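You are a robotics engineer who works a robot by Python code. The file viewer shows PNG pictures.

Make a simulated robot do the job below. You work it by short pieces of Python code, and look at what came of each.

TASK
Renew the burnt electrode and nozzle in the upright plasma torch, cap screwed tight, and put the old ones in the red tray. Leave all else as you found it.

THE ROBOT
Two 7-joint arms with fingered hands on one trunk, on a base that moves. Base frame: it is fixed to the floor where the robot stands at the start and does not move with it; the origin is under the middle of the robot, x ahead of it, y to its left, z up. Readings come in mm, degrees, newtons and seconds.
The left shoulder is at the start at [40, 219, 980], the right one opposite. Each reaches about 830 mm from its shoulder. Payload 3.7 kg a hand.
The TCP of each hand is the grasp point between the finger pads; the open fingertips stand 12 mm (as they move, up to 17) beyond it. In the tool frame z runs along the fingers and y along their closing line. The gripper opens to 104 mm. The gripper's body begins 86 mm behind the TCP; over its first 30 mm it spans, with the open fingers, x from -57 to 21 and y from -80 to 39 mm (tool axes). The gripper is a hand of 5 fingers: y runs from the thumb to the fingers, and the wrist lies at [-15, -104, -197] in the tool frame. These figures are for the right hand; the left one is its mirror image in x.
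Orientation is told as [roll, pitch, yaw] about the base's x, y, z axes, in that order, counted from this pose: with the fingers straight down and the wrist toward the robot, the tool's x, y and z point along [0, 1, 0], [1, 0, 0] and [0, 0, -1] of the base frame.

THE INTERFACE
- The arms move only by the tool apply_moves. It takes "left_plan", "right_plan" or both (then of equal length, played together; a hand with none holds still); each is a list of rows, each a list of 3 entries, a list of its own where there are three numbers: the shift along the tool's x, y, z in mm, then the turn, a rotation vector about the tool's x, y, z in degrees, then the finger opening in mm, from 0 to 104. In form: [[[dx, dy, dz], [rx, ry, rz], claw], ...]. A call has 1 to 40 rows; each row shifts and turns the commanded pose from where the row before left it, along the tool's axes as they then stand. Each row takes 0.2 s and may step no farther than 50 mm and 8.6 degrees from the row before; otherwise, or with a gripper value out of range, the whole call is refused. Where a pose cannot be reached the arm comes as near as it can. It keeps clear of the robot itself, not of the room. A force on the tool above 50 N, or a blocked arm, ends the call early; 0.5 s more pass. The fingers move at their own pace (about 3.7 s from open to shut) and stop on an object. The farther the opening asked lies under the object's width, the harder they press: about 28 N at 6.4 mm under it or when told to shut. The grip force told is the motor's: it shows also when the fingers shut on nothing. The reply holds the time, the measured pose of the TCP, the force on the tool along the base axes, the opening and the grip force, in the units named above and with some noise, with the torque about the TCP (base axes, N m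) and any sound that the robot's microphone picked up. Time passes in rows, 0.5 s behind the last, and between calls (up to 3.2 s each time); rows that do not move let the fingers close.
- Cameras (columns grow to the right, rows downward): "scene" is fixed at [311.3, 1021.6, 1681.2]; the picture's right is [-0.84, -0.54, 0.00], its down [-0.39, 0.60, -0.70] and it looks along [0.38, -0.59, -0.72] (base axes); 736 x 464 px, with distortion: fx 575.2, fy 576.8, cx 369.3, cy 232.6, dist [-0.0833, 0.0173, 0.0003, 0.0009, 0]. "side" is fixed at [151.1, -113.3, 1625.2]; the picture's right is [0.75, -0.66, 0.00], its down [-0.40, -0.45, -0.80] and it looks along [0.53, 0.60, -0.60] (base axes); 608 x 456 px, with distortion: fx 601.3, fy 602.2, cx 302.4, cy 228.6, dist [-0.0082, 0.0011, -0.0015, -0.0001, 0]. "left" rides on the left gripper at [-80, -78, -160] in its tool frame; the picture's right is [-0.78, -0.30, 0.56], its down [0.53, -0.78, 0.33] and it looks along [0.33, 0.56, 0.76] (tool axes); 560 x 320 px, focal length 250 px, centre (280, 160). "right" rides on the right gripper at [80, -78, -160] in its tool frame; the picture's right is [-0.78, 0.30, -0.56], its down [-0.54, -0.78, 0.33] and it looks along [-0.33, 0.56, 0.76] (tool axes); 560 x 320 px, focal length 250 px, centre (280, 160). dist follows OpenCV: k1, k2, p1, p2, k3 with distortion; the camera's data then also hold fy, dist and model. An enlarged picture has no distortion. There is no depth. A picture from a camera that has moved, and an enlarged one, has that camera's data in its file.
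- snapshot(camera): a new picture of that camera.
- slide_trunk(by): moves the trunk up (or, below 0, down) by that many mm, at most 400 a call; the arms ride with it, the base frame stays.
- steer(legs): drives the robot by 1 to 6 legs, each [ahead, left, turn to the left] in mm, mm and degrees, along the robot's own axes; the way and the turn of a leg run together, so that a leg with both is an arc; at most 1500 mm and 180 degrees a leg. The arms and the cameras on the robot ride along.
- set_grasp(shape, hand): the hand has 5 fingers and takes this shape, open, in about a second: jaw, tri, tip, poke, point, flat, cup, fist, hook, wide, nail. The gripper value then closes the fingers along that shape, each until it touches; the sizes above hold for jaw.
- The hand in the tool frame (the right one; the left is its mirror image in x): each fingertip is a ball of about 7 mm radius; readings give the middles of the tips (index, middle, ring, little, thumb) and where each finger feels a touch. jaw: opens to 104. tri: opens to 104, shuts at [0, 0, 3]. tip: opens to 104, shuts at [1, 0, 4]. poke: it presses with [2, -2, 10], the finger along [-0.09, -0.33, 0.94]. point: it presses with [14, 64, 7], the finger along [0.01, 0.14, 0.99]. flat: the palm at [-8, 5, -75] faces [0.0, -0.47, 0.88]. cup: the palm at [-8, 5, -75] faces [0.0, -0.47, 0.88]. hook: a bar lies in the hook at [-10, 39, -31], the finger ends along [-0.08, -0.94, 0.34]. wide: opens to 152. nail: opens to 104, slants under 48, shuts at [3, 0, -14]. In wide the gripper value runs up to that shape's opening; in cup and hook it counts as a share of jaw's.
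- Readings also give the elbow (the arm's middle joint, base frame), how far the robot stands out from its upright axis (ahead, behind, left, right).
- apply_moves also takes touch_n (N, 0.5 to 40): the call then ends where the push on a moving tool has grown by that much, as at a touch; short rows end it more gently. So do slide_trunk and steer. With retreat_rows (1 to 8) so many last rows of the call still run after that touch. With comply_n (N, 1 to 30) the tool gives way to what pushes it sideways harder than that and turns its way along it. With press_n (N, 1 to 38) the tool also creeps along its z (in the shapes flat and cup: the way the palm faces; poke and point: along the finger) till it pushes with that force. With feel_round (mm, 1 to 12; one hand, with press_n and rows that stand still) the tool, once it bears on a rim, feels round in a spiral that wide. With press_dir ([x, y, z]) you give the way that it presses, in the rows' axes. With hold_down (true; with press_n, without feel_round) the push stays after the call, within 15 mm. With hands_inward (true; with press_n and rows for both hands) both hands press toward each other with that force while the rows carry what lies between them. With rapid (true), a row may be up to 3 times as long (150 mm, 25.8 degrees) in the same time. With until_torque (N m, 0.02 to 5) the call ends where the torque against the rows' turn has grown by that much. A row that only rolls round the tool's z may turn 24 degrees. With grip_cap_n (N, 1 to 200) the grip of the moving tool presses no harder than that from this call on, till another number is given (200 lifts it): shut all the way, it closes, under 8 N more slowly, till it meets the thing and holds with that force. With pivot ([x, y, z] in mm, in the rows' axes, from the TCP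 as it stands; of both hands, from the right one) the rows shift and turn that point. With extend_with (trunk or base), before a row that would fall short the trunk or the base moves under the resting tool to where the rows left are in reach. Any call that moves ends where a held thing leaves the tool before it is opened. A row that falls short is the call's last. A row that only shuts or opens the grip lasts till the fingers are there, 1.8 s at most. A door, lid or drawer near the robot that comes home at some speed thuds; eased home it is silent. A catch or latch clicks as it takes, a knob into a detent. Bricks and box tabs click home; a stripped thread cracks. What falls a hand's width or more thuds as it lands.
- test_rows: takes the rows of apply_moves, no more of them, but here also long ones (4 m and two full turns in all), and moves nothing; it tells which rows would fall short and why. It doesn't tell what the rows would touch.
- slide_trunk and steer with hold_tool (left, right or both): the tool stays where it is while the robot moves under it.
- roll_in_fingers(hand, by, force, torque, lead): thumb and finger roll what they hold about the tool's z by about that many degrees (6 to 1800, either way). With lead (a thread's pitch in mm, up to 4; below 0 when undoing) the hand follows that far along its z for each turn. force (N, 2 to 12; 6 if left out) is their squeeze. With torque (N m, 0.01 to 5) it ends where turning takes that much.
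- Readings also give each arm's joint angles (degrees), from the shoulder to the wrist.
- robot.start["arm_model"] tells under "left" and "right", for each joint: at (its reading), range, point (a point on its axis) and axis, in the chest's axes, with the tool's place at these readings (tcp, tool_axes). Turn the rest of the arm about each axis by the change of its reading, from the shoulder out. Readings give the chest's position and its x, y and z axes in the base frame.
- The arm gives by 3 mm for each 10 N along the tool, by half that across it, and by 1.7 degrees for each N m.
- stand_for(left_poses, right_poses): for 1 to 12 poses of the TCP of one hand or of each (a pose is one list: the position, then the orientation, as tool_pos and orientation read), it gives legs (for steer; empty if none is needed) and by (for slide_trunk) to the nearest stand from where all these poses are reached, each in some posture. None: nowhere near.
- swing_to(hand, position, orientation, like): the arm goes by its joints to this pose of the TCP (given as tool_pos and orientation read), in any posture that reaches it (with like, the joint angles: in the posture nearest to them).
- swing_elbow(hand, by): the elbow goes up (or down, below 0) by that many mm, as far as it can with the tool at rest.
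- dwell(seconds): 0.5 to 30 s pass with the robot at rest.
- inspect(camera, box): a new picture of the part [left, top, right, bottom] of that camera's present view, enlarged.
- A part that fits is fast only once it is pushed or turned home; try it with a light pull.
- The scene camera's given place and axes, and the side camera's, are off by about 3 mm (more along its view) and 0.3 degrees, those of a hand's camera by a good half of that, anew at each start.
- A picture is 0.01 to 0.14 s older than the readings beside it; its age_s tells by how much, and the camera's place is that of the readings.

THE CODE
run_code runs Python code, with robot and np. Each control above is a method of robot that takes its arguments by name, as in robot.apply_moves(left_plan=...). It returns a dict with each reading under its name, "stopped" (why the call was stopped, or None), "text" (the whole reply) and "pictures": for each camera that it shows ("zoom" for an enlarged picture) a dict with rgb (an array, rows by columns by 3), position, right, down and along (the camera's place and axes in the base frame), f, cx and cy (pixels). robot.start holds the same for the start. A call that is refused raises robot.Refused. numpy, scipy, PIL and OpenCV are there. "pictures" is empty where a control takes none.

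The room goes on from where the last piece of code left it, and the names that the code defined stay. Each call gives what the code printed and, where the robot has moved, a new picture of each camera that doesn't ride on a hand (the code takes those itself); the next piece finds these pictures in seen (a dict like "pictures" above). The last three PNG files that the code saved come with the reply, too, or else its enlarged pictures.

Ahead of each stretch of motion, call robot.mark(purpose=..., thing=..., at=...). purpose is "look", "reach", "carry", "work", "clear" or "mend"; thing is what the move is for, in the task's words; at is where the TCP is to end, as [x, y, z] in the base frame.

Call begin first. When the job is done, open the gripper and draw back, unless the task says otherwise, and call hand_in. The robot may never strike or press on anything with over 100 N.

Request:
begin()

```text
The code runs in /workdir/runs/start0.
time: 0.0
left_tool_pos: [375.4, 404.2, 1125.7]
left_orientation: [-0.1, 0.0, 0.0]
left_wrist_force: [-0.4, -0.1, 0.1]
left_torque: [0.01, 0.04, 0.04]
left_finger_gap: 103.4
left_grip_force: 0.1
left_shape: jaw
left_fingertips: [[-5.9, 58.6, 2.3], [10.8, 59.3, 3.9], [27.5, 60.0, -0.1], [42.8, 57.2, -19.3], [0.3, -59.2, 2.1]]
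left_joint angles: [7.5, 123.0, 29.2, 90.3, 118.3, -85.7, 15.7]
left_elbow: [35.3, 480.2, 1162.0]
right_tool_pos: [423.8, 31.5, 1120.4]
right_orientation: [0.0, 0.2, 0.1]
right_wrist_force: [-0.3, -0.3, -0.5]
right_torque: [0.01, 0.01, 0.04]
right_finger_gap: 103.8
right_grip_force: 0.0
right_shape: jaw
right_fingertips: [[5.6, 58.1, 2.8], [-11.0, 58.7, 4.1], [-28.0, 58.8, 0.3], [-43.2, 56.6, -19.2], [0.2, -59.5, 3.2]]
right_joint angles: [128.1, 7.7, -72.0, 78.8, -92.5, 108.0, -109.1]
right_elbow: [285.3, -243.2, 1183.0]
trunk travel left (down, up): [-217.0, 254.0]
robot x, y, heading: [1.8, 0.8, 0.2]
stands out: [501.0, 431.0, 555.0, 311.0]
chest position: [0.7, 1.9, 979.6]
chest axes: [[1.0, 0.0, -0.0004], [0.0, 1.0, -0.0019], [0.0004, 0.0019, 1.0]]
at 0 s; pictures: scene, side
```

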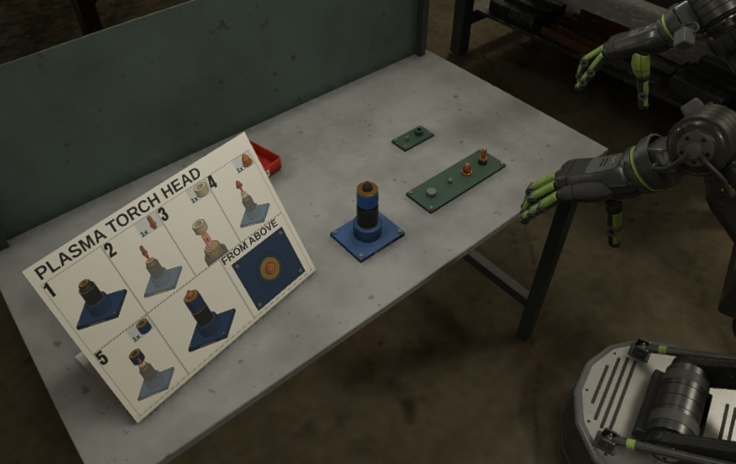

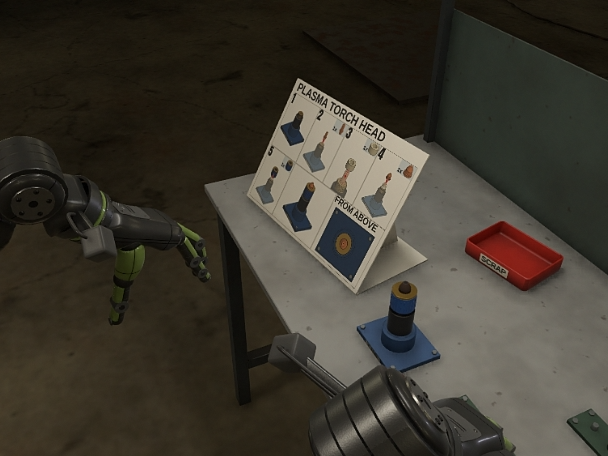

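```python
from PIL import Image
import cv2
def save(p,name):
    Image.fromarray(np.asarray(p['rgb']).astype(np.uint8)).save(name)
def zoom(cam,box,name):
    r=robot.inspect(camera=cam,box=box)
    p=r['pictures']['zoom']; save(p,name); return p
print(robot.start.keys())
z1=zoom('scene',[20,130,320,425],'a.png')
z2=zoom('scene',[320,165,420,265],'b.png')
z3=zoom('scene',[385,110,515,220],'c.png')
print({k:(v if k!='rgb' else v.shape) for k,v in z1.items()})
print(robot.start['arm_model'])
```

```text
dict_keys(['stopped', 'text', 'time', 'left_tool_pos', 'left_orientation', 'left_wrist_force', 'left_torque', 'left_finger_gap', 'left_grip_force', 'left_shape', 'left_fingertips', 'left_joint angles', 'left_elbow', 'right_tool_pos', 'right_orientation', 'right_wrist_force', 'right_torque', 'right_finger_gap', 'right_grip_force', 'right_shape', 'right_fingertips', 'right_joint angles', 'right_elbow', 'trunk travel left (down, up)', 'robot x, y, heading', 'stands out', 'chest position', 'chest axes', 'pictures', 'arm_model'])
{'position': array([ 311.3, 1021.6, 1681.2]), 'right': array([-0.8414, -0.5404,  0.    ]), 'down': array([-0.3878,  0.6038, -0.6965]), 'along': array([ 0.3764, -0.586 , -0.7176]), 'f': 867.1, 'cx': 589.7, 'cy': 159.7, 'age_s': 0.078, 'rgb': (461, 736, 3)}
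{'left': {'at': [7.52, 123.03, 29.25, 90.27, 118.34, -85.7, 15.72], 'range': [[-66.0, 170.0], [-23.0, 147.0], [-147.0, 147.0], [2.0, 144.0], [-164.0, 164.0], [-115.0, 115.0], [-172.0, 172.0]], 'point': [[39.7, 148.8, 0.9], [39.7, 217.3, 1.0], [32.8, 297.0, 52.6], [33.2, 477.5, 183.3], [107.9, 468.9, 242.7], [269.5, 414.8, 345.7], [302.6, 415.0, 301.8]], 'axis': [[0.0, -1.0, -0.0019], [0.9914, -0.0002, 0.1312], [0.0715, -0.8374, -0.5419], [0.5804, 0.4768, -0.6602], [-0.8115, 0.2713, -0.5175], [-0.216, -0.9622, -0.1657], [-0.6022, -0.0023, 0.7983]], 'slides': [False, False, False, False, False, False, False], 'tcp': [374.0, 400.4, 148.5], 'tool_axes': [[-0.0004, 1.0, 0.0026], [1.0, 0.0004, 0.0005], [0.0005, 0.0026, -1.0]]}, 'right': {'at': [128.1, 7.74, -72.01, 78.79, -92.51, 107.95, -109.13], 'range': [[-66.0, 170.0], [-23.0, 147.0], [-147.0, 147.0], [2.0, 144.0], [-164.0, 164.0], [-115.0, 115.0], [-172.0, 172.0]], 'point': [[39.7, -152.5, 0.3], [39.7, -221.0, 0.2], [113.8, -233.9, 58.4], [285.1, -245.3, 200.6], [306.7, -167.5, 252.2], [319.3, 11.2, 339.2], [352.4, 11.3, 295.3]], 'axis': [[0.0, -1.0, -0.0019], [0.6173, 0.0015, -0.7867], [0.7795, -0.1359, 0.6114], [-0.6199, -0.3074, 0.722], [0.0634, 0.8974, 0.4365], [-0.7543, 0.3295, -0.5679], [0.6021, 0.0024, -0.7984]], 'slides': [False, False, False, False, False, False, False], 'tcp': [423.8, 26.8, 142.0], 'tool_axes': [[0.0001, 1.0, 0.003], [1.0, -0.0001, 0.0004], [0.0004, 0.003, -1.0]]}}
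at 0 s; pictures: a.png, b.png, c.png
```

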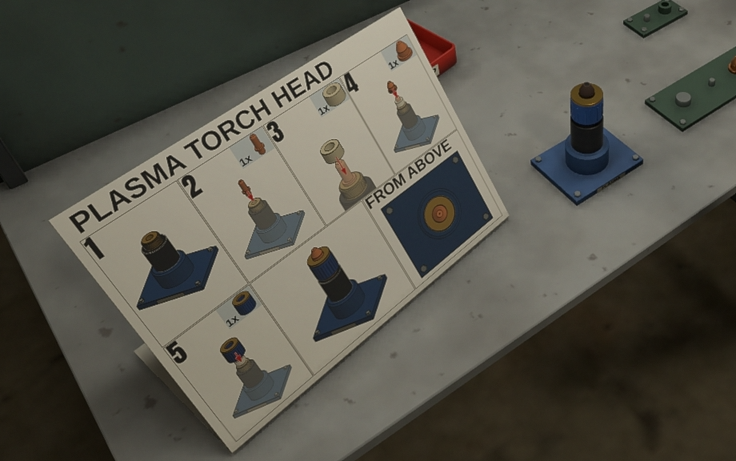

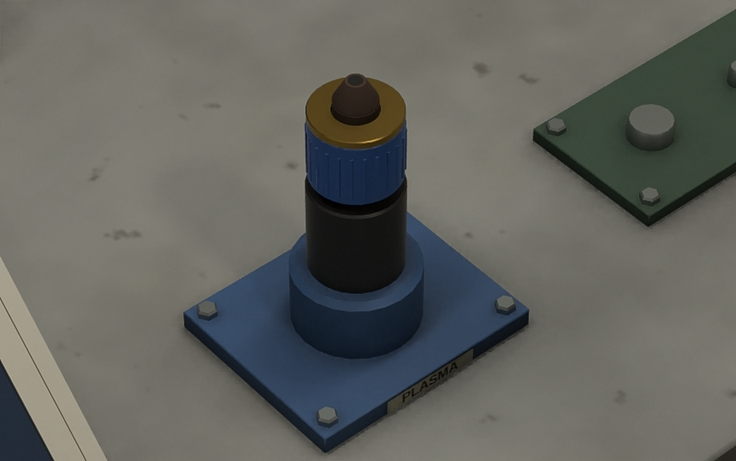

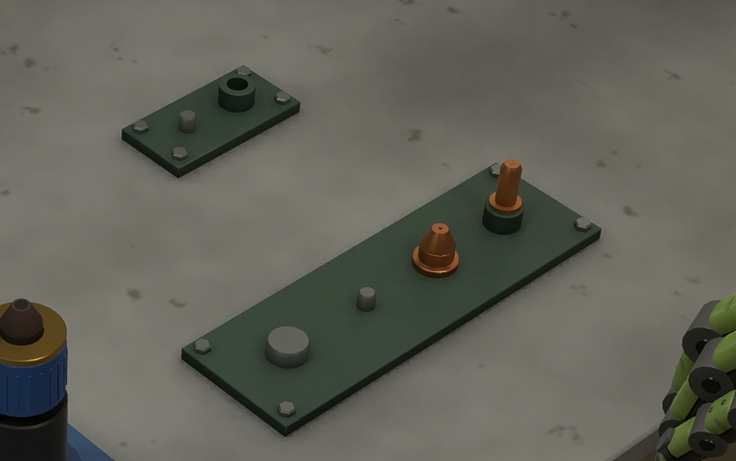

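```python
z=zoom('scene',[60,200,190,340],'a.png')
z=zoom('scene',[170,145,290,270],'b.png')
z=zoom('scene',[110,280,250,410],'c.png')
```

```text
at 0 s; pictures: a.png, b.png, c.png
```

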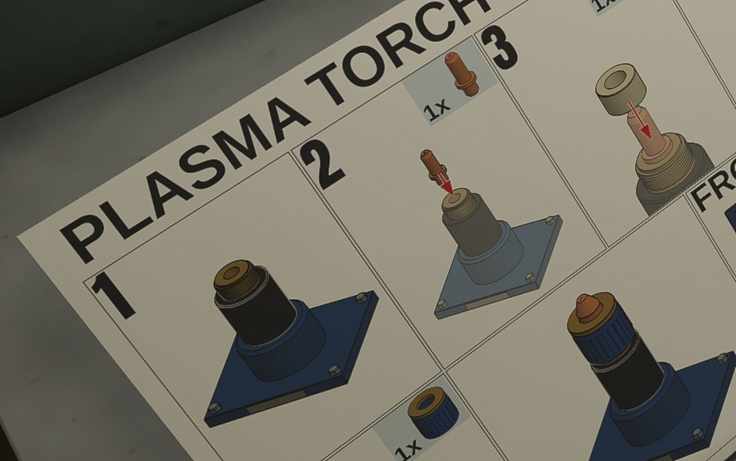

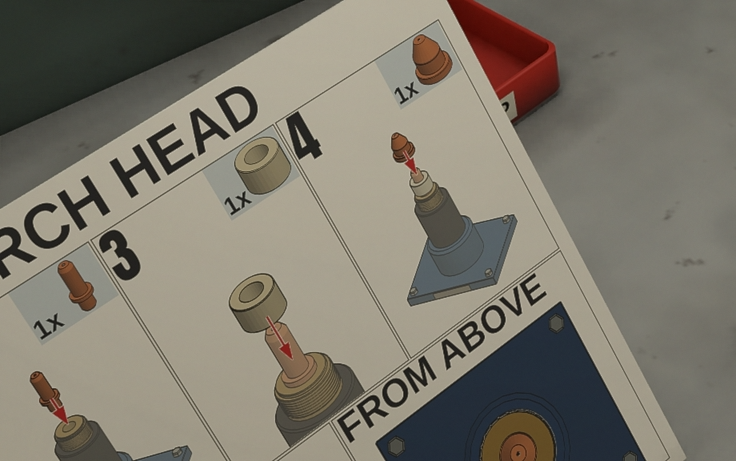

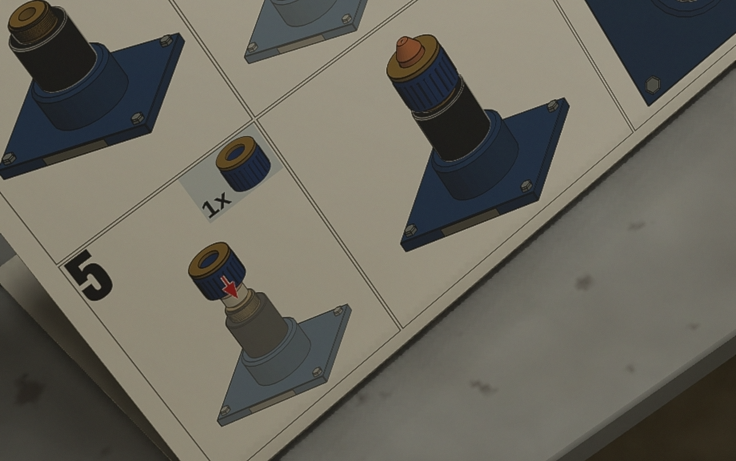

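```python
z=zoom('side',[270,90,420,225],'a.png')
zs_t=zoom('side',[350,275,450,375],'b.png')
zs_tray=zoom('side',[455,205,575,300],'c.png')
```

```text
at 0 s; pictures: a.png, b.png, c.png
```

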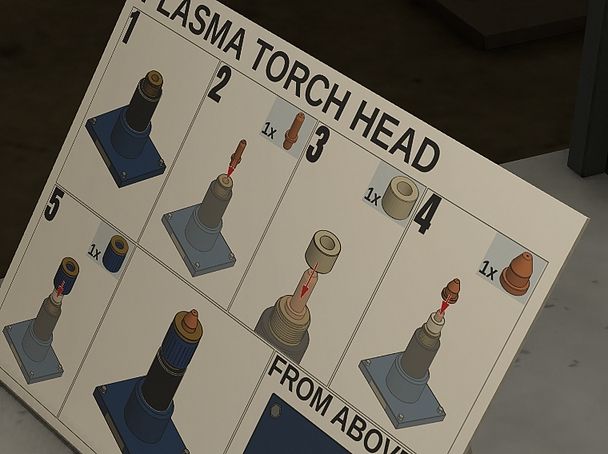

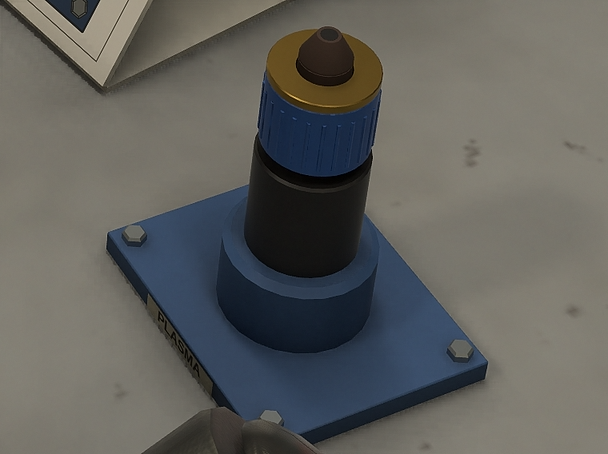

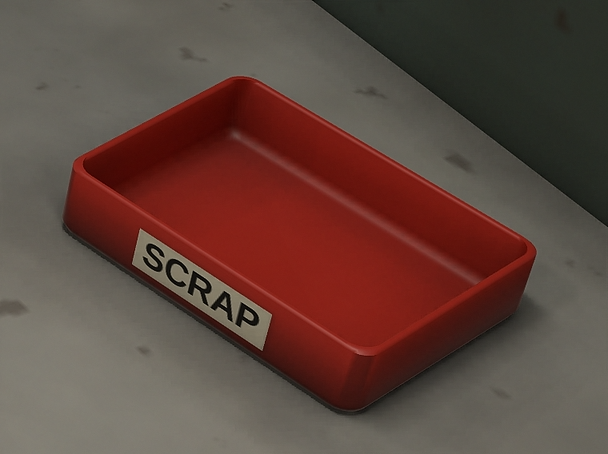

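```python
def ray(p,u,v):
    if 'dist' in p and p.get('dist') is not None:
        K=np.array([[p['f'],0,p['cx']],[0,p.get('fy',p['f']),p['cy']],[0,0,1.]])
        x,y=cv2.undistortPoints(np.array([[[u,v]]],float),K,np.array(p['dist'],float))[0,0]
    else:
        x,y=(u-p['cx'])/p['f'],(v-p['cy'])/p['f']
    d=np.array(p['along'])+x*np.array(p['right'])+y*np.array(p['down'])
    return np.array(p['position'],float),d/np.linalg.norm(d)
def tri(*obs):
    A=np.zeros((3,3));b=np.zeros(3);R=[ray(*o) for o in obs]
    for o,d in R:
        M=np.eye(3)-np.outer(d,d);A+=M;b+=M@o
    X=np.linalg.solve(A,b)
    return X,[round(float(np.linalg.norm(np.cross(X-o,d))),2) for o,d in R]
def onz(p,u,v,z):
    o,d=ray(p,u,v);return o+d*(z-o[2])/d[2]
def proj(p,X):
    X=np.array(X,float)-p['position']
    zz=X@np.array(p['along'])
    return np.stack([p['cx']+p['f']*(X@np.array(p['right']))/zz,p['cy']+p['f']*(X@np.array(p['down']))/zz],-1)
np.set_printoptions(precision=1,suppress=True)
print('nozzle tip',tri((z2,355,79),(zs_t,329,34)))
print('cap top centre',tri((z2,356,110),(zs_t,325,68)))
print('bolt front-left',tri((z2,327,414),(zs_t,134,233)))
print('bolt front-right',tri((z2,505,302),(zs_t,271,418)))
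print('corner front-left',tri((z2,326,440),(zs_t,107,234)))
print('corner front-left bottom',tri((z2,326,452),(zs_t,107,251)))
print({k:(v if k!='rgb' else v.shape) for k,v in robot.start['pictures']['side'].items()})
zs_p=zoom('side',[548,396,608,456],'a.png')
pl=robot.snapshot(camera='left')['pictures']['left'];save(pl,'b.png')
pr=robot.snapshot(camera='right')['pictures']['right'];save(pr,'c.png')
```

```text
nozzle tip (array([762. , 326.9, 964.6]), [0.5, 0.5])
cap top centre (array([761.9, 326.7, 947.9]), [0.2, 0.2])
bolt front-left (array([736.7, 388.6, 831.7]), [0.69, 0.69])
bolt front-right (array([706.8, 289.3, 831.8]), [0.41, 0.41])
corner front-left (array([731.1, 398.1, 827.3]), [0.54, 0.54])
corner front-left bottom (array([731.5, 397.3, 818.3]), [0.88, 0.88])
{'position': array([ 151.1, -113.3, 1625.2]), 'right': array([ 0.8, -0.7,  0. ]), 'down': array([-0.4, -0.5, -0.8]), 'along': array([ 0.5,  0.6, -0.6]), 'f': 601.3, 'cx': 302.4, 'cy': 228.6, 'fy': 602.2, 'dist': array([-0.,  0., -0., -0.,  0.]), 'model': 'radial', 'age_s': 0.076, 'rgb': (456, 608, 3)}
at 0 s; pictures: a.png, b.png, c.png
```

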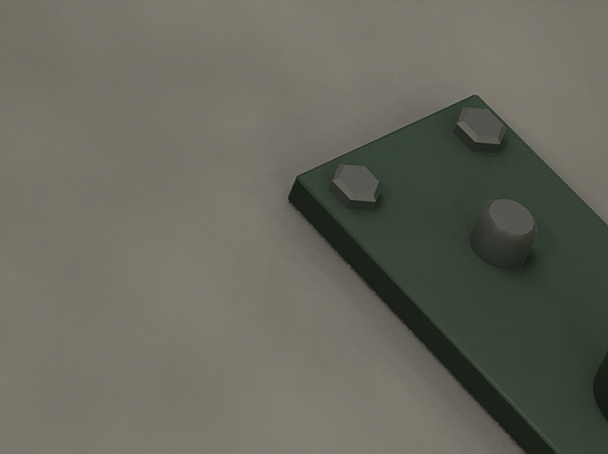

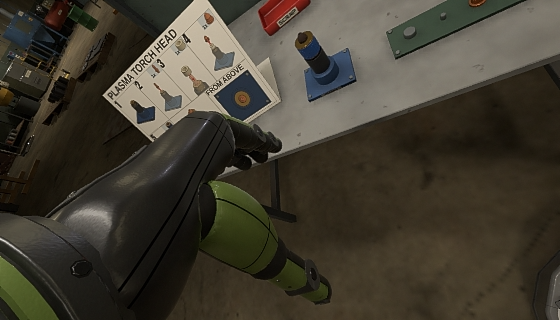

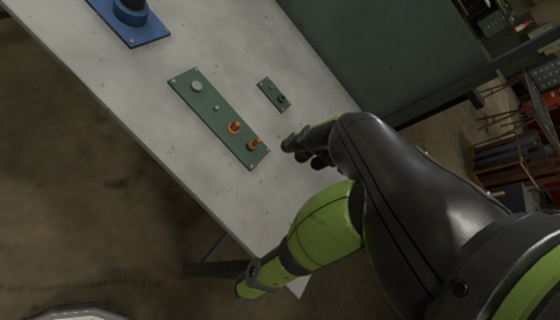

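```python
zr=zoom('right',[155,60,300,175],'a.png')
zl=zoom('left',[280,20,370,105],'b.png')
zl2=zoom('left',[380,0,520,65],'c.png')
```

```text
at 0 s; pictures: a.png, b.png, c.png
```

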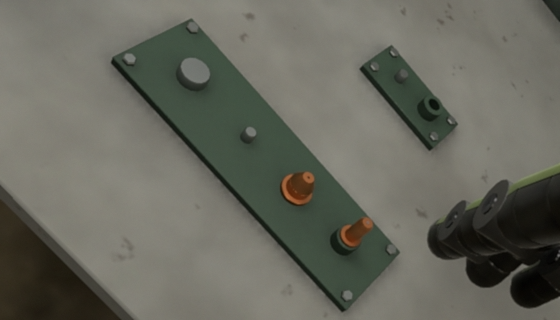

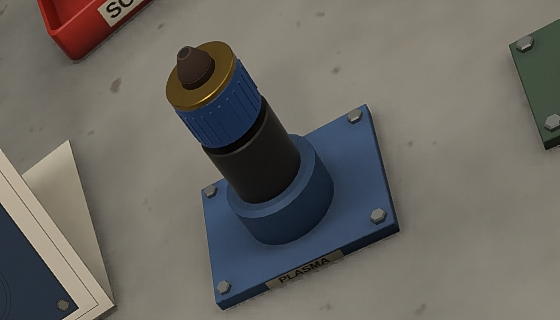

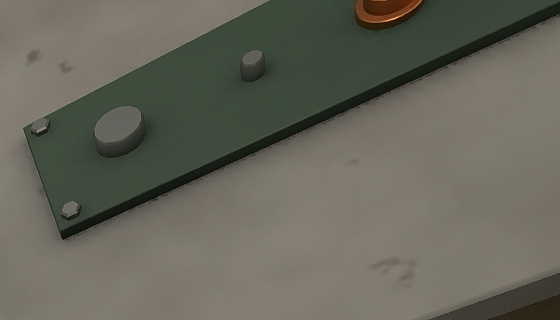

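```python
print('nozzle tip',tri((z2,355,79),(zs_t,329,34),(zl,185,53)))
print('boltFL',tri((z2,327,414),(zs_t,134,233),(zl,223,286)))
print('boltFR',tri((z2,505,302),(zs_t,271,418),(zl,378,214)))
print('boltBL',tri((z2,207,308),(zl,209,189)))
print('boltBR',tri((zs_t,460,348),(zl,354,114)))
print('big peg',tri((z3,288,340),(zr,196,72),(zl2,118,124)))
print('small peg',tri((z3,367,292),(zr,250,133),(zl2,252,58)))
print('new nozzle tip',tri((z3,440,228),(zr,309,177)))
print('new el tip',tri((z3,512,164),(zr,367,223)))
print('plate bolts',tri((z3,202,345),(zr,194,26),(zl2,40,124)),tri((z3,287,408),(zr,130,59),(zl2,71,208)),tri((z3,583,222),(zr,348,295)),tri((z3,496,169),(zr,392,249)))
print('plate corner',tri((z3,286,428),(zr,113,57),(zl2,62,231)))
print('sm plate peg',tri((z3,188,115),(zr,403,74),(zs_p,512,217)))
print('sm plate socket',tri((z3,237,84),(zr,433,104)))
for n,(u,v) in dict(a=(72,160),b=(238,75),c=(538,245),d=(362,357)).items():
    print('tray',n,onz(zs_tray,u,v,850))
for n,(u,v) in dict(a=(63,226),d=(347,415)).items():
    print('tray bottom',n,onz(zs_tray,u,v,818.5))
print(tri((z1,456,45),(zs_tray,362,355)))
za=zoom('scene',[455,140,500,185],'a.png')
zb=zoom('scene',[345,175,390,220],'b.png')
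zc=zoom('side',[380,275,430,325],'c.png')
print(za['f'],zb['f'],zc['f'],z2['f'],z3['f'])
```

```text
nozzle tip (array([761.9, 326.4, 963.8]), [0.97, 0.74, 1.21])
boltFL (array([736.5, 388.2, 830.9]), [1.17, 0.7, 1.19])
boltFR (array([706.6, 288.6, 831.1]), [0.97, 0.88, 1.46])
boltBL (array([817.9, 363.2, 830.1]), [0.4, 0.4])
boltBR (array([784.2, 263.7, 833.1]), [0.58, 0.58])
big peg (array([706.4, 151.3, 837.8]), [1.48, 2.07, 3.05])
small peg (array([688.2,  95. , 838.5]), [1.87, 2.26, 3.36])
new nozzle tip (array([673.4,  44.9, 855.2]), [0.15, 0.15])
new el tip (array([657. ,  -7. , 871.6]), [0.47, 0.47])
plate bolts (array([746.2, 173. , 832. ]), [1.29, 2.51, 3.5]) (array([684.8, 191.5, 831.8]), [1.39, 2.31, 3.35]) (array([617.7, -28.4, 833.8]), [0.29, 0.29]) (array([679.4, -47.4, 832.4]), [0.59, 0.59])
plate corner (array([679.8, 200.9, 827.8]), [1.48, 2.78, 3.92])
sm plate peg (array([852.4,   8.6, 835.6]), [1.24, 3.38, 2.44])
sm plate socket (array([837.6, -24.8, 843.3]), [0.94, 0.94])
tray a [1068.4  409.2  850. ]
tray b [1177.8  397.7  850. ]
tray c [1168.5  243.4  850. ]
tray d [1049.7  253.2  850. ]
tray bottom a [1063.3  404.   818.5]
tray bottom d [1050.1  252.4  818.5]
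(array([1047.2,  252.1,  854.2]), [0.86, 0.86])
5835.9 5902.2 5455.2 2654.5 2393.5
at 0 s; pictures: a.png, b.png, c.png
```

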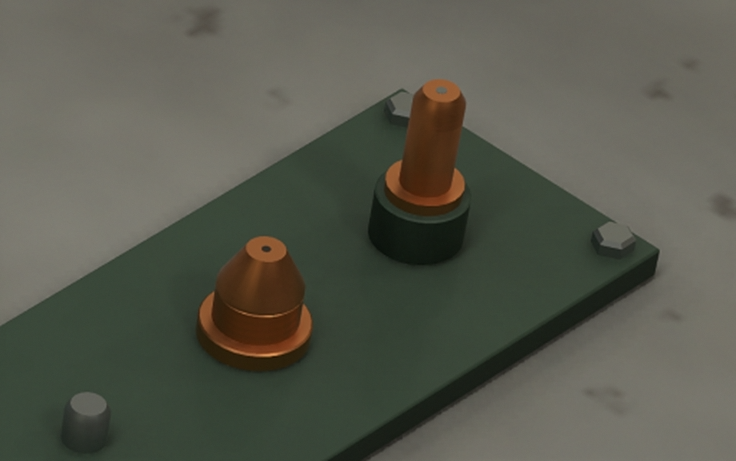

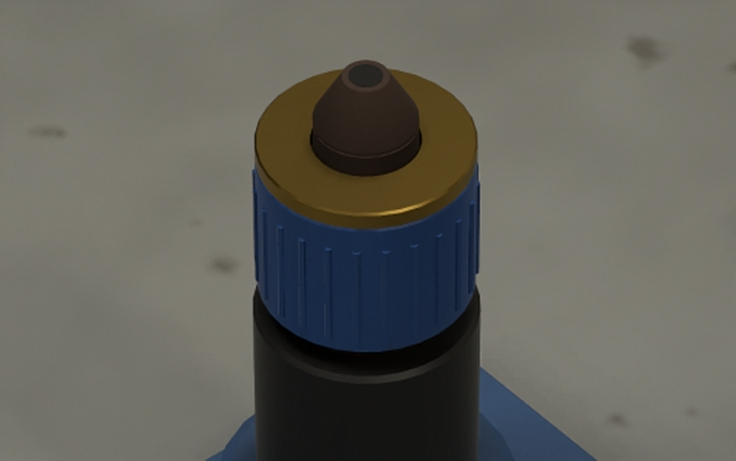

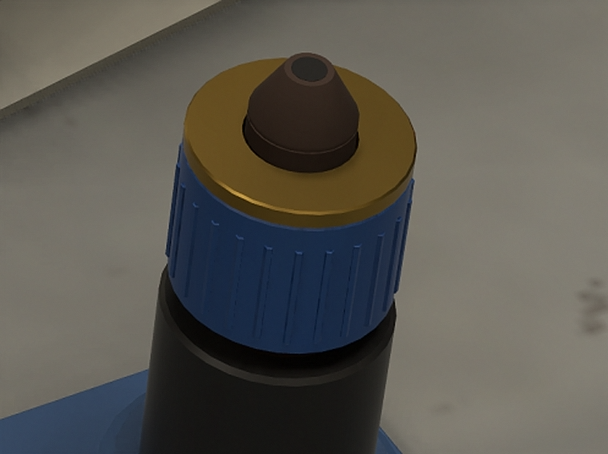

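```python
S=robot.start['pictures']['scene'];D=robot.start['pictures']['side']
print('table corners',onz(S,607,150,819),onz(S,140,460,819),onz(D,205,185,819),onz(S,428,52,819),onz(D,290,333,819))
print('board top-left',tri((S,23,270),(D,298,78)))
print('board top-right',tri((S,245,131),(D,430,154)))
print('board bot-right',tri((S,315,269),(D,356,293)))
print('board bot-left',tri((S,138,421),(D,247,194)))
print('leg',onz(S,525,338,0),onz(D,244,403,0))
print('base front',onz(S,572,395,250),onz(S,600,352,250),onz(S,575,440,250))
r=robot.stand_for(left_poses=[[762,327,935,0,0,0],[1090,320,840,0,0,0]],right_poses=[[762,327,935,0,0,0],[762,327,935,0,0,90],[657,-7,860,0,0,0]])
print(r)
r=robot.stand_for(left_poses=[[762,327,935,0,0,0],[1090,320,840,0,-30,0]],right_poses=[[762,327,935,0,0,30],[657,-7,860,0,0,0]])
print(r)
r=robot.stand_for(left_poses=[[762,327,935,0,0,0],[1090,320,840,0,0,0],[657,-7,860,0,0,-30]])
print(r)
r=robot.stand_for(right_poses=[[762,327,935,0,0,0],[1090,300,840,0,0,20],[657,-7,860,0,0,0]])
print(r)
```

```text
table corners [ 423.1 -238.2  819. ] [797.9 917.9 819. ] [796.1 987.4 819. ] [1025.9 -420.9  819. ] [634.3 471.9 819. ]
board top-left (array([ 990.9,  858.4, 1084.8]), [1.41, 1.41])
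board top-right (array([ 942.7,  443.6, 1085.1]), [0.59, 0.59])
board bot-right (array([795.7, 463.4, 824.9]), [0.59, 0.59])
board bot-left (array([843.2, 876.4, 827.8]), [0.68, 0.68])
leg [ 461.2 -215.     0. ] [813.3 930.    0. ]
base front [255.6  74.5 250. ] [ 232.  -103.4  250. ] [204.3 195.7 250. ]
{'stopped': None, 'text': 'legs: [[450.0, 300.0, 0.0], [0.0, 0.0, -15.0]]\nby: -100.0', 'legs': [[450.0, 300.0, 0.0], [0.0, 0.0, -15.0]], 'by': -100.0, 'pictures': {}}
{'stopped': None, 'text': 'legs: [[375.0, 150.0, 0.0]]\nby: -100.0', 'legs': [[375.0, 150.0, 0.0]], 'by': -100.0, 'pictures': {}}
{'stopped': None, 'text': 'legs: [[375.0, 75.0, 0.0], [0.0, 0.0, -15.0]]\nby: 0.0', 'legs': [[375.0, 75.0, 0.0], [0.0, 0.0, -15.0]], 'by': 0.0, 'pictures': {}}
{'stopped': None, 'text': 'legs: [[375.0, 375.0, 0.0], [0.0, 0.0, 30.0]]\nby: 0.0', 'legs': [[375.0, 375.0, 0.0], [0.0, 0.0, 30.0]], 'by': 0.0, 'pictures': {}}
at 0 s; pictures: scene, side
```

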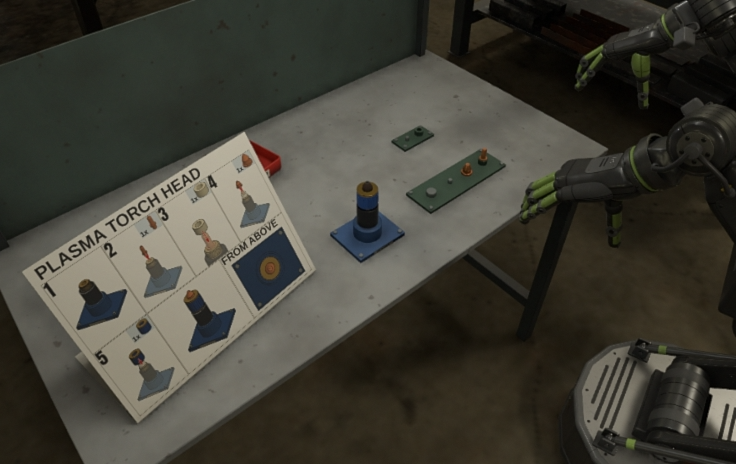

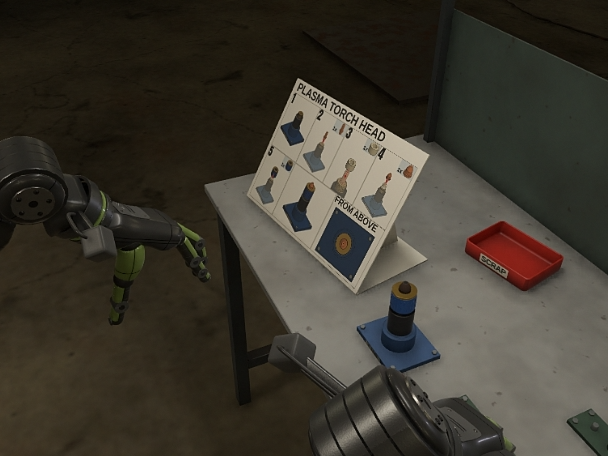

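```python
from scipy.spatial.transform import Rotation as Rot
from scipy.optimize import least_squares
AM=robot.start['arm_model']
R0=np.array([[0,1,0],[1,0,0],[0,0,-1.]]).T
def Rof(o): return Rot.from_euler('xyz',o,degrees=True).as_matrix()@R0
def fk(h,q):
    m=AM[h];R=np.eye(3);t=np.zeros(3);pts=[]
    for i in range(7):
        a=np.array(m['axis'][i]);a=a/np.linalg.norm(a);p=np.array(m['point'][i])
        pts.append(R@p+t)
        Ri=Rot.from_rotvec(a*np.radians(q[i]-m['at'][i])).as_matrix()
        t=R@(p-Ri@p)+t;R=R@Ri
    return R@np.array(m['tcp'])+t,R@np.array(m['tool_axes']).T,pts
def ik(h,P,o,stand,q0,w=0.02):
    x,y,hd,cz=stand;Rc=Rot.from_euler('z',hd,degrees=True).as_matrix()
    Pc=Rc.T@(np.array(P)-[x,y,cz]);Rt=Rc.T@Rof(o)
    rg=np.array(AM[h]['range']);mid=rg.mean(1);half=(rg[:,1]-rg[:,0])/2
    def f(q):
        p,R,_=fk(h,q)
        return np.r_[p-Pc,200*Rot.from_matrix(R@Rt.T).as_rotvec(),1.5*((q-mid)/half)**5,0.003*(q-q0)]
    s=least_squares(f,np.clip(q0,rg[:,0]+.1,rg[:,1]-.1),bounds=(rg[:,0],rg[:,1]),max_nfev=60)
    q=s.x;e=np.linalg.norm(s.fun[:6]);pts=fk(h,q)[2]
    return q,e,np.min(half-abs(q-mid)),Rc@pts[3]+[x,y,cz]
import time
for stand in [(350,330,0,980),(350,330,0,1100)]:
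    print(stand)
    q=np.array(AM['right']['at'])
    for nm,P,o in [('torch',[762,327,932],[0,0,y]) for y in (0,-30,-60,0,30,60,90,120,150,90,40)]+[('peg',[706,151,845],[0,0,40]),('el',[657,-7,860],[0,0,40]),('el',[657,-7,860],[0,0,20]),('torch',[762,327,990],[0,0,40]),('tray',[1090,295,845],[0,-25,20]),('tray',[1090,295,845],[0,-15,20])]:
        q,e,mg,el=ik('right',P,o,stand,q);print(nm,o,q,round(e,1),round(mg),el)
```

```text
(350, 330, 0, 980)
torch [0, 0, 0] [128.1  19.4 -99.4 113.7 -92.7  81.4 -85.7] 0.0 30 [ 632.2   21.9 1166.2]
torch [0, 0, -30] [ 136.3    7.3 -108.1  104.7  -79.8   88.7  -61.6] 0.0 26 [ 613.1   87.3 1205.2]
torch [0, 0, -60] [ 139.1   -3.3 -115.5   91.4  -63.8   96.7  -43.9] 0.0 18 [ 602.7  144.8 1213.2]
torch [0, 0, 0] [ 128.9   19.3 -100.3  113.7  -92.2   80.5  -85.6] 0.0 30 [ 629.8   22.5 1169.5]
torch [0, 0, 30] [ 118.4   29.3  -91.4  115.6  -94.1   71.  -118.6] 0.0 28 [ 641.6  -29.1 1116. ]
torch [0, 0, 60] [ 100.6   32.   -73.7  109.7  -86.8   72.7 -158.5] 0.0 14 [ 662.9  -43.1 1037. ]
torch [0, 0, 90] [  84.2   22.9  -52.3  109.1  -90.    89.9 -172. ] 56.9 0 [687.8   0.4 962.1]
torch [0, 0, 120] [  74.     6.   -32.7  108.2  -87.7  115.  -172. ] 142.2 0 [698.7  86.9 909.3]
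torch [0, 0, 150] [  74.1    3.3  -31.9  109.6  -74.5  115.  -172. ] 219.8 0 [699.5 101.5 909.9]
torch [0, 0, 90] [  84.2   22.9  -52.3  109.1  -90.    89.9 -172. ] 56.9 0 [687.8   0.4 962.1]
torch [0, 0, 40] [ 112.1   31.3  -85.4  114.4  -92.9   70.8 -131.6] 0.0 30 [ 649.5  -39.1 1087.5]
peg [0, 0, 40] [ 102.1   72.2  -87.7  138.1  -94.8   63.7 -150.1] 0.0 6 [ 503.1 -186.8 1004.8]
el [0, 0, 40] [ 170.   106.4 -137.5  136.6  -84.2   90.1 -172. ] 34.1 0 [ 390.8 -198.9  901.6]
el [0, 0, 20] [ 114.8  105.2  -90.8  138.9  -86.3   74.4 -164.3] 0.0 5 [ 331.6 -202.2  952.4]
torch [0, 0, 40] [ 118.9   29.9  -83.4  107.9  -84.2   73.9 -136.3] 0.0 36 [ 637.9  -32.2 1119.7]
tray [0, -25, 20] [  97.6   15.8 -106.    59.5 -119.6   28.6 -130.1] 0.0 39 [ 698.    41.  1015.9]
tray [0, -15, 20] [  97.2    9.9 -101.3   46.7  -98.2   38.5 -154.1] 0.0 18 [ 703.4   73.5 1016.1]
(350, 330, 0, 1100)
torch [0, 0, 0] [ 113.1   17.4 -106.2  120.6 -112.1   80.   -73. ] 0.0 23 [ 675.5   32.1 1215.9]
torch [0, 0, -30] [ 120.8    4.6 -112.7  111.4  -95.4   86.3  -47.2] 0.0 28 [ 666.4  101.5 1256.2]
torch [0, 0, -60] [ 122.1   -4.2 -116.4   98.   -77.5   93.1  -29.5] 0.0 19 [ 661.1  149.7 1260.4]
torch [0, 0, 0] [ 114.1   17.1 -107.2  120.6 -111.6   78.9  -72.5] 0.0 23 [ 673.8   33.6 1220.9]
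torch [0, 0, 30] [ 103.6   29.4  -98.3  122.6 -115.9   67.3 -108.7] 0.0 21 [ 668.4  -29.5 1164.4]
torch [0, 0, 60] [ 105.    34.3 -101.6  116.6  -96.5   47.9 -152.5] 0.0 20 [ 654.3  -53.9 1166.8]
torch [0, 0, 90] [ 113.3   31.2 -112.1  118.6  -90.    35.9 -172. ] 52.1 0 [ 650.6  -39.8 1204. ]
torch [0, 0, 120] [ 130.7    6.7 -147.    92.4 -164.   -51.3 -110.1] 23.0 0 [ 640.3   82.3 1293.7]
torch [0, 0, 150] [ 127.3   -0.2 -147.    81.2 -164.   -70.7 -128.8] 51.9 0 [ 651.8  120.9 1279.4]
torch [0, 0, 90] [ 135.8   11.6 -147.   105.8 -164.   -27.3  -88.5] 10.0 0 [ 619.6   55.3 1312.9]
torch [0, 0, 40] [ 119.6   27.4 -116.4  121.4 -108.6   45.3 -114.7] 0.1 23 [ 645.8  -21.4 1235.7]
peg [0, 0, 40] [  88.1   71.9 -102.5  138.3 -122.6   49.3 -143.3] 0.0 6 [ 506.3 -186.5 1091.5]
el [0, 0, 40] [  -9.2  134.5  -35.6  133.1 -135.9  -11.8 -133.1] 0.0 11 [ 439.8 -125.9 1308.2]
el [0, 0, 20] [  12.6  120.1  -43.4  140.6 -126.3   16.9 -133.1] 0.0 3 [ 371.7 -172.5 1246.5]
torch [0, 0, 40] [ -66.   147.    81.   120.   -99.9   58.4 -125.8] 4.9 0 [ 643.7  -47.4 1209.6]
tray [0, -25, 20] [ -66.   147.    44.5   92.3 -164.    16.6  -70.8] 151.9 0 [ 645.4  -52.2 1198.1]
tray [0, -15, 20] [ -66.   147.    44.6   91.4 -152.9   14.8  -80.7] 155.2 0 [ 645.4  -52.2 1198.2]
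at 0 s; pictures: none, as the robot has not moved
```

```python
def evalstand(stand,yw=0,verbose=False):
    q=np.array(AM['right']['at']);out=[]
    for nm,P,o in [('t0',[762,327,932],[0,0,yw]),('t-40',[762,327,932],[0,0,-40]),('t-70',[762,327,932],[0,0,-70]),('t0',[762,327,932],[0,0,yw]),('t50',[762,327,932],[0,0,50]),('peg',[706,151,845],[0,0,yw]),('el',[657,-7,860],[0,0,yw]),('up',[762,327,1000],[0,0,yw]),('tray',[1092,300,840],[0,-25,10])]:
        q,e,mg,el=ik('right',P,o,stand,q);out.append(f"{nm}:{mg:.0f}{'!' if e>1 else ''}/{q[3]:.0f}")
        if verbose: print(nm,q,el)
    edge=(423+0.304*(stand[1]+238)-stand[0])*0.957
    print(stand,yw,round(edge),' '.join(out))
for cz in (980,):
  for x,y,hd in [(300,300,0),(300,240,0),(330,240,0),(330,280,-8),(350,300,-17),(350,240,-17),(280,340,0),(280,260,10)]:
    evalstand((x,y,hd,cz))
evalstand((300,300,0,1080));evalstand((300,300,0,980),-15,True)
```

```text
(300, 300, 0, 980) 0 274 t0:35/100 t-40:21/86 t-70:10/69 t0:36/100 t50:20/99 peg:10/134 el:4/140 up:32/93 tray:17/23
(300, 240, 0, 980) 0 257 t0:26/91 t-40:10/73 t-70:0/51 t0:26/91 t50:24/92 peg:14/130 el:1/143 up:25/83 tray:5!/8
(330, 240, 0, 980) 0 228 t0:26/96 t-40:11/79 t-70:2/60 t0:26/96 t50:30/99 peg:8/136 el:0!/144 up:26/89 tray:14/32
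(330, 280, -8, 980) 0 240 t0:25/97 t-40:11/81 t-70:1/62 t0:25/97 t50:22/96 peg:11/133 el:3/141 up:25/89 tray:1!/9
(350, 300, -17, 980) 0 226 t0:21/97 t-40:7/82 t-70:0!/66 t0:21/97 t50:18/95 peg:13/131 el:7/137 up:21/89 tray:0!/21
(350, 240, -17, 980) 0 209 t0:11/87 t-40:0!/73 t-70:0!/69 t0:11/87 t50:21/88 peg:17/127 el:4/140 up:11/79 tray:0!/30
(280, 340, 0, 980) 0 305 t0:35/102 t-40:24/89 t-70:14/72 t0:36/102 t50:13/98 peg:13/131 el:11/133 up:32/94 tray:7!/9
(280, 260, 10, 980) 0 282 t0:32/99 t-40:21/83 t-70:10/66 t0:33/99 t50:26/100 peg:8/136 el:0!/144 up:30/92 tray:27/31
(300, 300, 0, 1080) 0 274 t0:36/107 t-40:20/92 t-70:12/75 t0:36/107 t50:27/105 peg:9/135 el:2/142 up:35/103 tray:6!/8
t0 [ 128.1    7.5 -104.6   96.3  -89.8   84.6  -79.4] [ 592.3   56.4 1171.7]
t-40 [ 132.3   -2.5 -111.6   85.8  -77.8   92.1  -62.6] [ 578.3  110.7 1187.7]
t-70 [ 131.6  -12.6 -118.6   68.6  -63.4  103.7  -46.3] [ 574.4  165.1 1176.4]
t0 [ 128.6    7.3 -105.2   96.3  -89.3   84.   -79.4] [ 590.6   57.2 1174. ]
t50 [ 107.6   25.   -84.4   99.2  -88.9   67.1 -151.5] [ 620.9  -37.5 1071.6]
peg [ 119.9   42.4 -108.1  132.8 -108.2   86.1  -74.9] [ 556.6 -121.3 1097.8]
el [ 112.6   83.4  -92.8  141.9 -108.3   89.2 -108. ] [ 392.  -233.8 1000.4]
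up [ 134.8    6.9 -103.    88.7  -82.5   87.4  -87.9] [ 568.    59.9 1200.4]
tray [  92.    -5.9 -102.7   23.3 -111.3   30.5 -141. ] [653.1 131.  986.7]
(300, 300, 0, 980) -15 274 t0:30/96 t-40:21/86 t-70:10/69 t0:30/96 t50:20/99 peg:11/133 el:2/142 up:28/89 tray:17/23
at 0 s; pictures: none, as the robot has not moved
```

```python
def show(r,h='right'):
    print('t',r['time'],'stopped:',r['stopped'])
    for k in ('tool_pos','orientation','wrist_force','torque','finger_gap','grip_force','fingertips','joint angles'):
        print(' ',k,r.get(h+'_'+k))
    ex=[k for k in r if k not in robot.start and k!='pictures']
    for k in ex: print(' ',k,r[k])
robot.mark(purpose='reach',thing='cap of the plasma torch',at=[762,327,932])
r=robot.steer(legs=[[310,335,0]]);print(r['text'])
r=robot.set_grasp(shape='tri',hand='right');show(r)
last=r
pr=robot.snapshot(camera='right')['pictures']['right'];save(pr,'c.png')
```

```text
time: 3.2
left_tool_pos: [683.7, 745.2, 1125.3]
left_orientation: [-0.2, 0.1, -0.1]
left_wrist_force: [-0.3, 0.6, -0.3]
left_torque: [-0.04, -0.01, -0.01]
left_finger_gap: 103.4
left_grip_force: 0.0
left_shape: jaw
left_fingertips: [[-5.9, 58.6, 2.3], [10.8, 59.3, 3.9], [27.5, 60.0, -0.1], [42.8, 57.2, -19.3], [0.3, -59.2, 2.1]]
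left_joint angles: [7.5, 123.0, 29.2, 90.2, 118.4, -85.7, 15.7]
left_elbow: [340.9, 818.0, 1161.2]
right_tool_pos: [732.6, 372.0, 1120.1]
right_orientation: [-0.1, 0.1, -0.1]
right_wrist_force: [-0.4, -0.3, 0.0]
right_torque: [-0.01, 0.02, -0.01]
right_finger_gap: 103.8
right_grip_force: 0.1
right_shape: jaw
right_fingertips: [[5.6, 58.1, 2.8], [-11.0, 58.7, 4.1], [-28.0, 58.8, 0.3], [-43.2, 56.6, -19.2], [0.2, -59.5, 3.2]]
right_joint angles: [128.1, 7.7, -72.0, 78.7, -92.5, 108.0, -109.2]
right_elbow: [591.4, 97.6, 1184.1]
trunk travel left (down, up): [-217.0, 254.0]
robot x, y, heading: [307.6, 341.8, -0.1]
stands out: [501.0, 431.0, 556.0, 310.0]
chest position: [308.4, 344.4, 979.4]
chest axes: [[1.0, -0.0013, -0.0007], [0.0013, 1.0, -0.0025], [0.0007, 0.0025, 1.0]]
t 4.1 stopped: None
  tool_pos [731.4, 371.4, 1121.1]
  orientation [0.0, 0.0, -0.1]
  wrist_force [-0.1, -0.1, 0.8]
  torque [0.0, -0.02, -0.03]
  finger_gap 102.1
  grip_force 0.0
  fingertips [[7.9, 57.7, 3.1], [-8.8, 59.6, 3.6], [-24.1, -6.7, -52.2], [-36.2, -9.2, -55.6], [0.2, -59.5, 3.2]]
  joint angles [128.1, 7.7, -72.0, 78.8, -92.5, 108.0, -109.2]
at 4 s; pictures: scene, side, c.png
```

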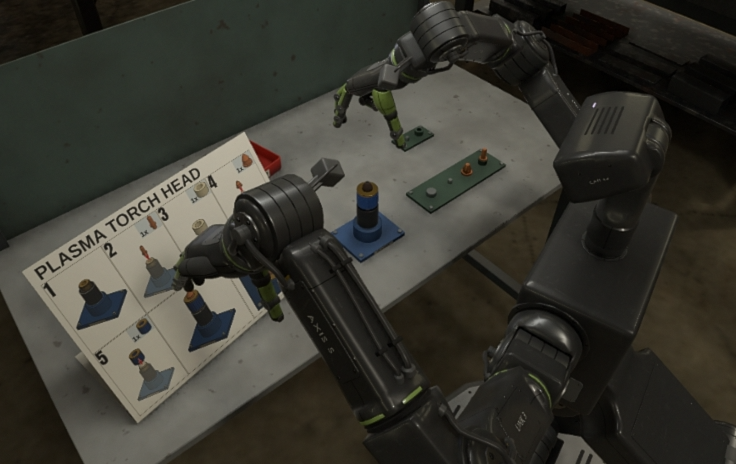

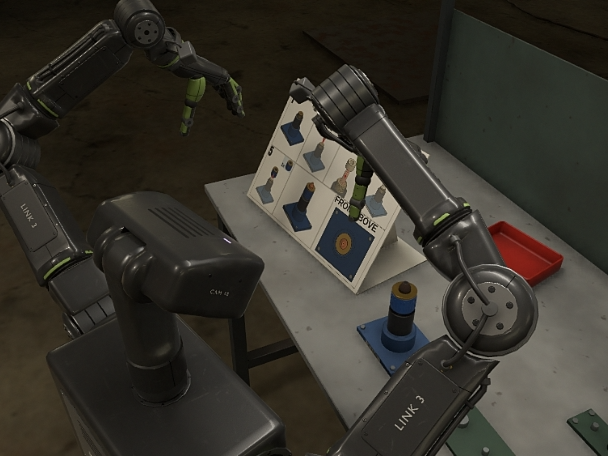

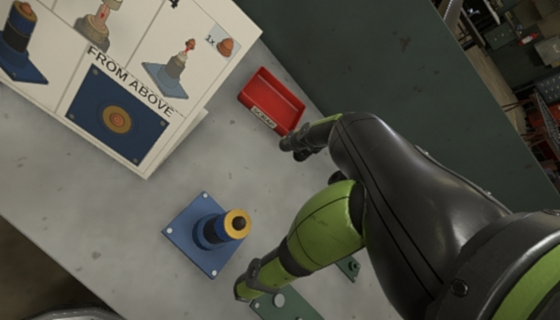

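```python
from scipy.ndimage import map_coordinates,gaussian_filter
def cam(c='right'):
    return robot.snapshot(camera=c)['pictures'][c]
def projd(p,X):
    X=np.array(X,float)-p['position'];zz=X@p['along'];x=X@p['right']/zz;y=X@p['down']/zz
    if 'dist' in p:
        r2=x*x+y*y;k=1+p['dist'][0]*r2+p['dist'][1]*r2*r2;x*=k;y*=k
    return np.array([p['cx']+p['f']*x,p['cy']+p.get('fy',p['f'])*y])
def zat(c,X,name=None,mag=6):
    p=cam(c);u,v=projd(p,X);H,W=p['rgb'].shape[:2];w=W/mag/2;h=H/mag/2
    u=np.clip(u,w,W-w);v=np.clip(v,h,H-h)
    q=robot.inspect(camera=c,box=[float(u-w),float(v-h),float(u+w),float(v+h)])['pictures']['zoom']
    if name: save(q,name)
    return q
def circ(C,r,a0=0,a1=360,n=72):
    a=np.radians(np.linspace(a0,a1,n));return np.array(C,float)+r*np.c_[np.cos(a),np.sin(a),0*a]
def overlay(p,circs,name,sc=2,pts=(),gain=1.6):
    im=cv2.resize(np.clip(p['rgb'].astype(float)*gain,0,255).astype(np.uint8),None,fx=sc,fy=sc,interpolation=cv2.INTER_CUBIC)
    for C,r in circs:
        for u,v in proj(p,circ(C,r,n=49)): cv2.circle(im,(int(round((u+.5)*sc-.5)),int(round((v+.5)*sc-.5))),1,(0,255,0),-1)
    for X in pts:
        u,v=proj(p,X);cv2.drawMarker(im,(int(round((u+.5)*sc-.5)),int(round((v+.5)*sc-.5))),(255,0,255),cv2.MARKER_CROSS,10)
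    Image.fromarray(im).save(name)
T=np.array([762,327,948.])
h1=zat('right',T,'a.png');s1=zat('scene',T);d1=zat('side',T)
def torchm(x,y,z): return [([x,y,z],20),([x,y,z],10.5),([x,y,z-34],21),([x,y,z+16.5],4.5)]
overlay(h1,torchm(*T),'a.png');overlay(s1,torchm(*T),'b.png');overlay(d1,torchm(*T),'c.png')
print(h1['f'],s1['f'],d1['f'])
```

```text
1498.7 3428.4 3588.5
at 4 s; pictures: a.png, b.png, c.png
```

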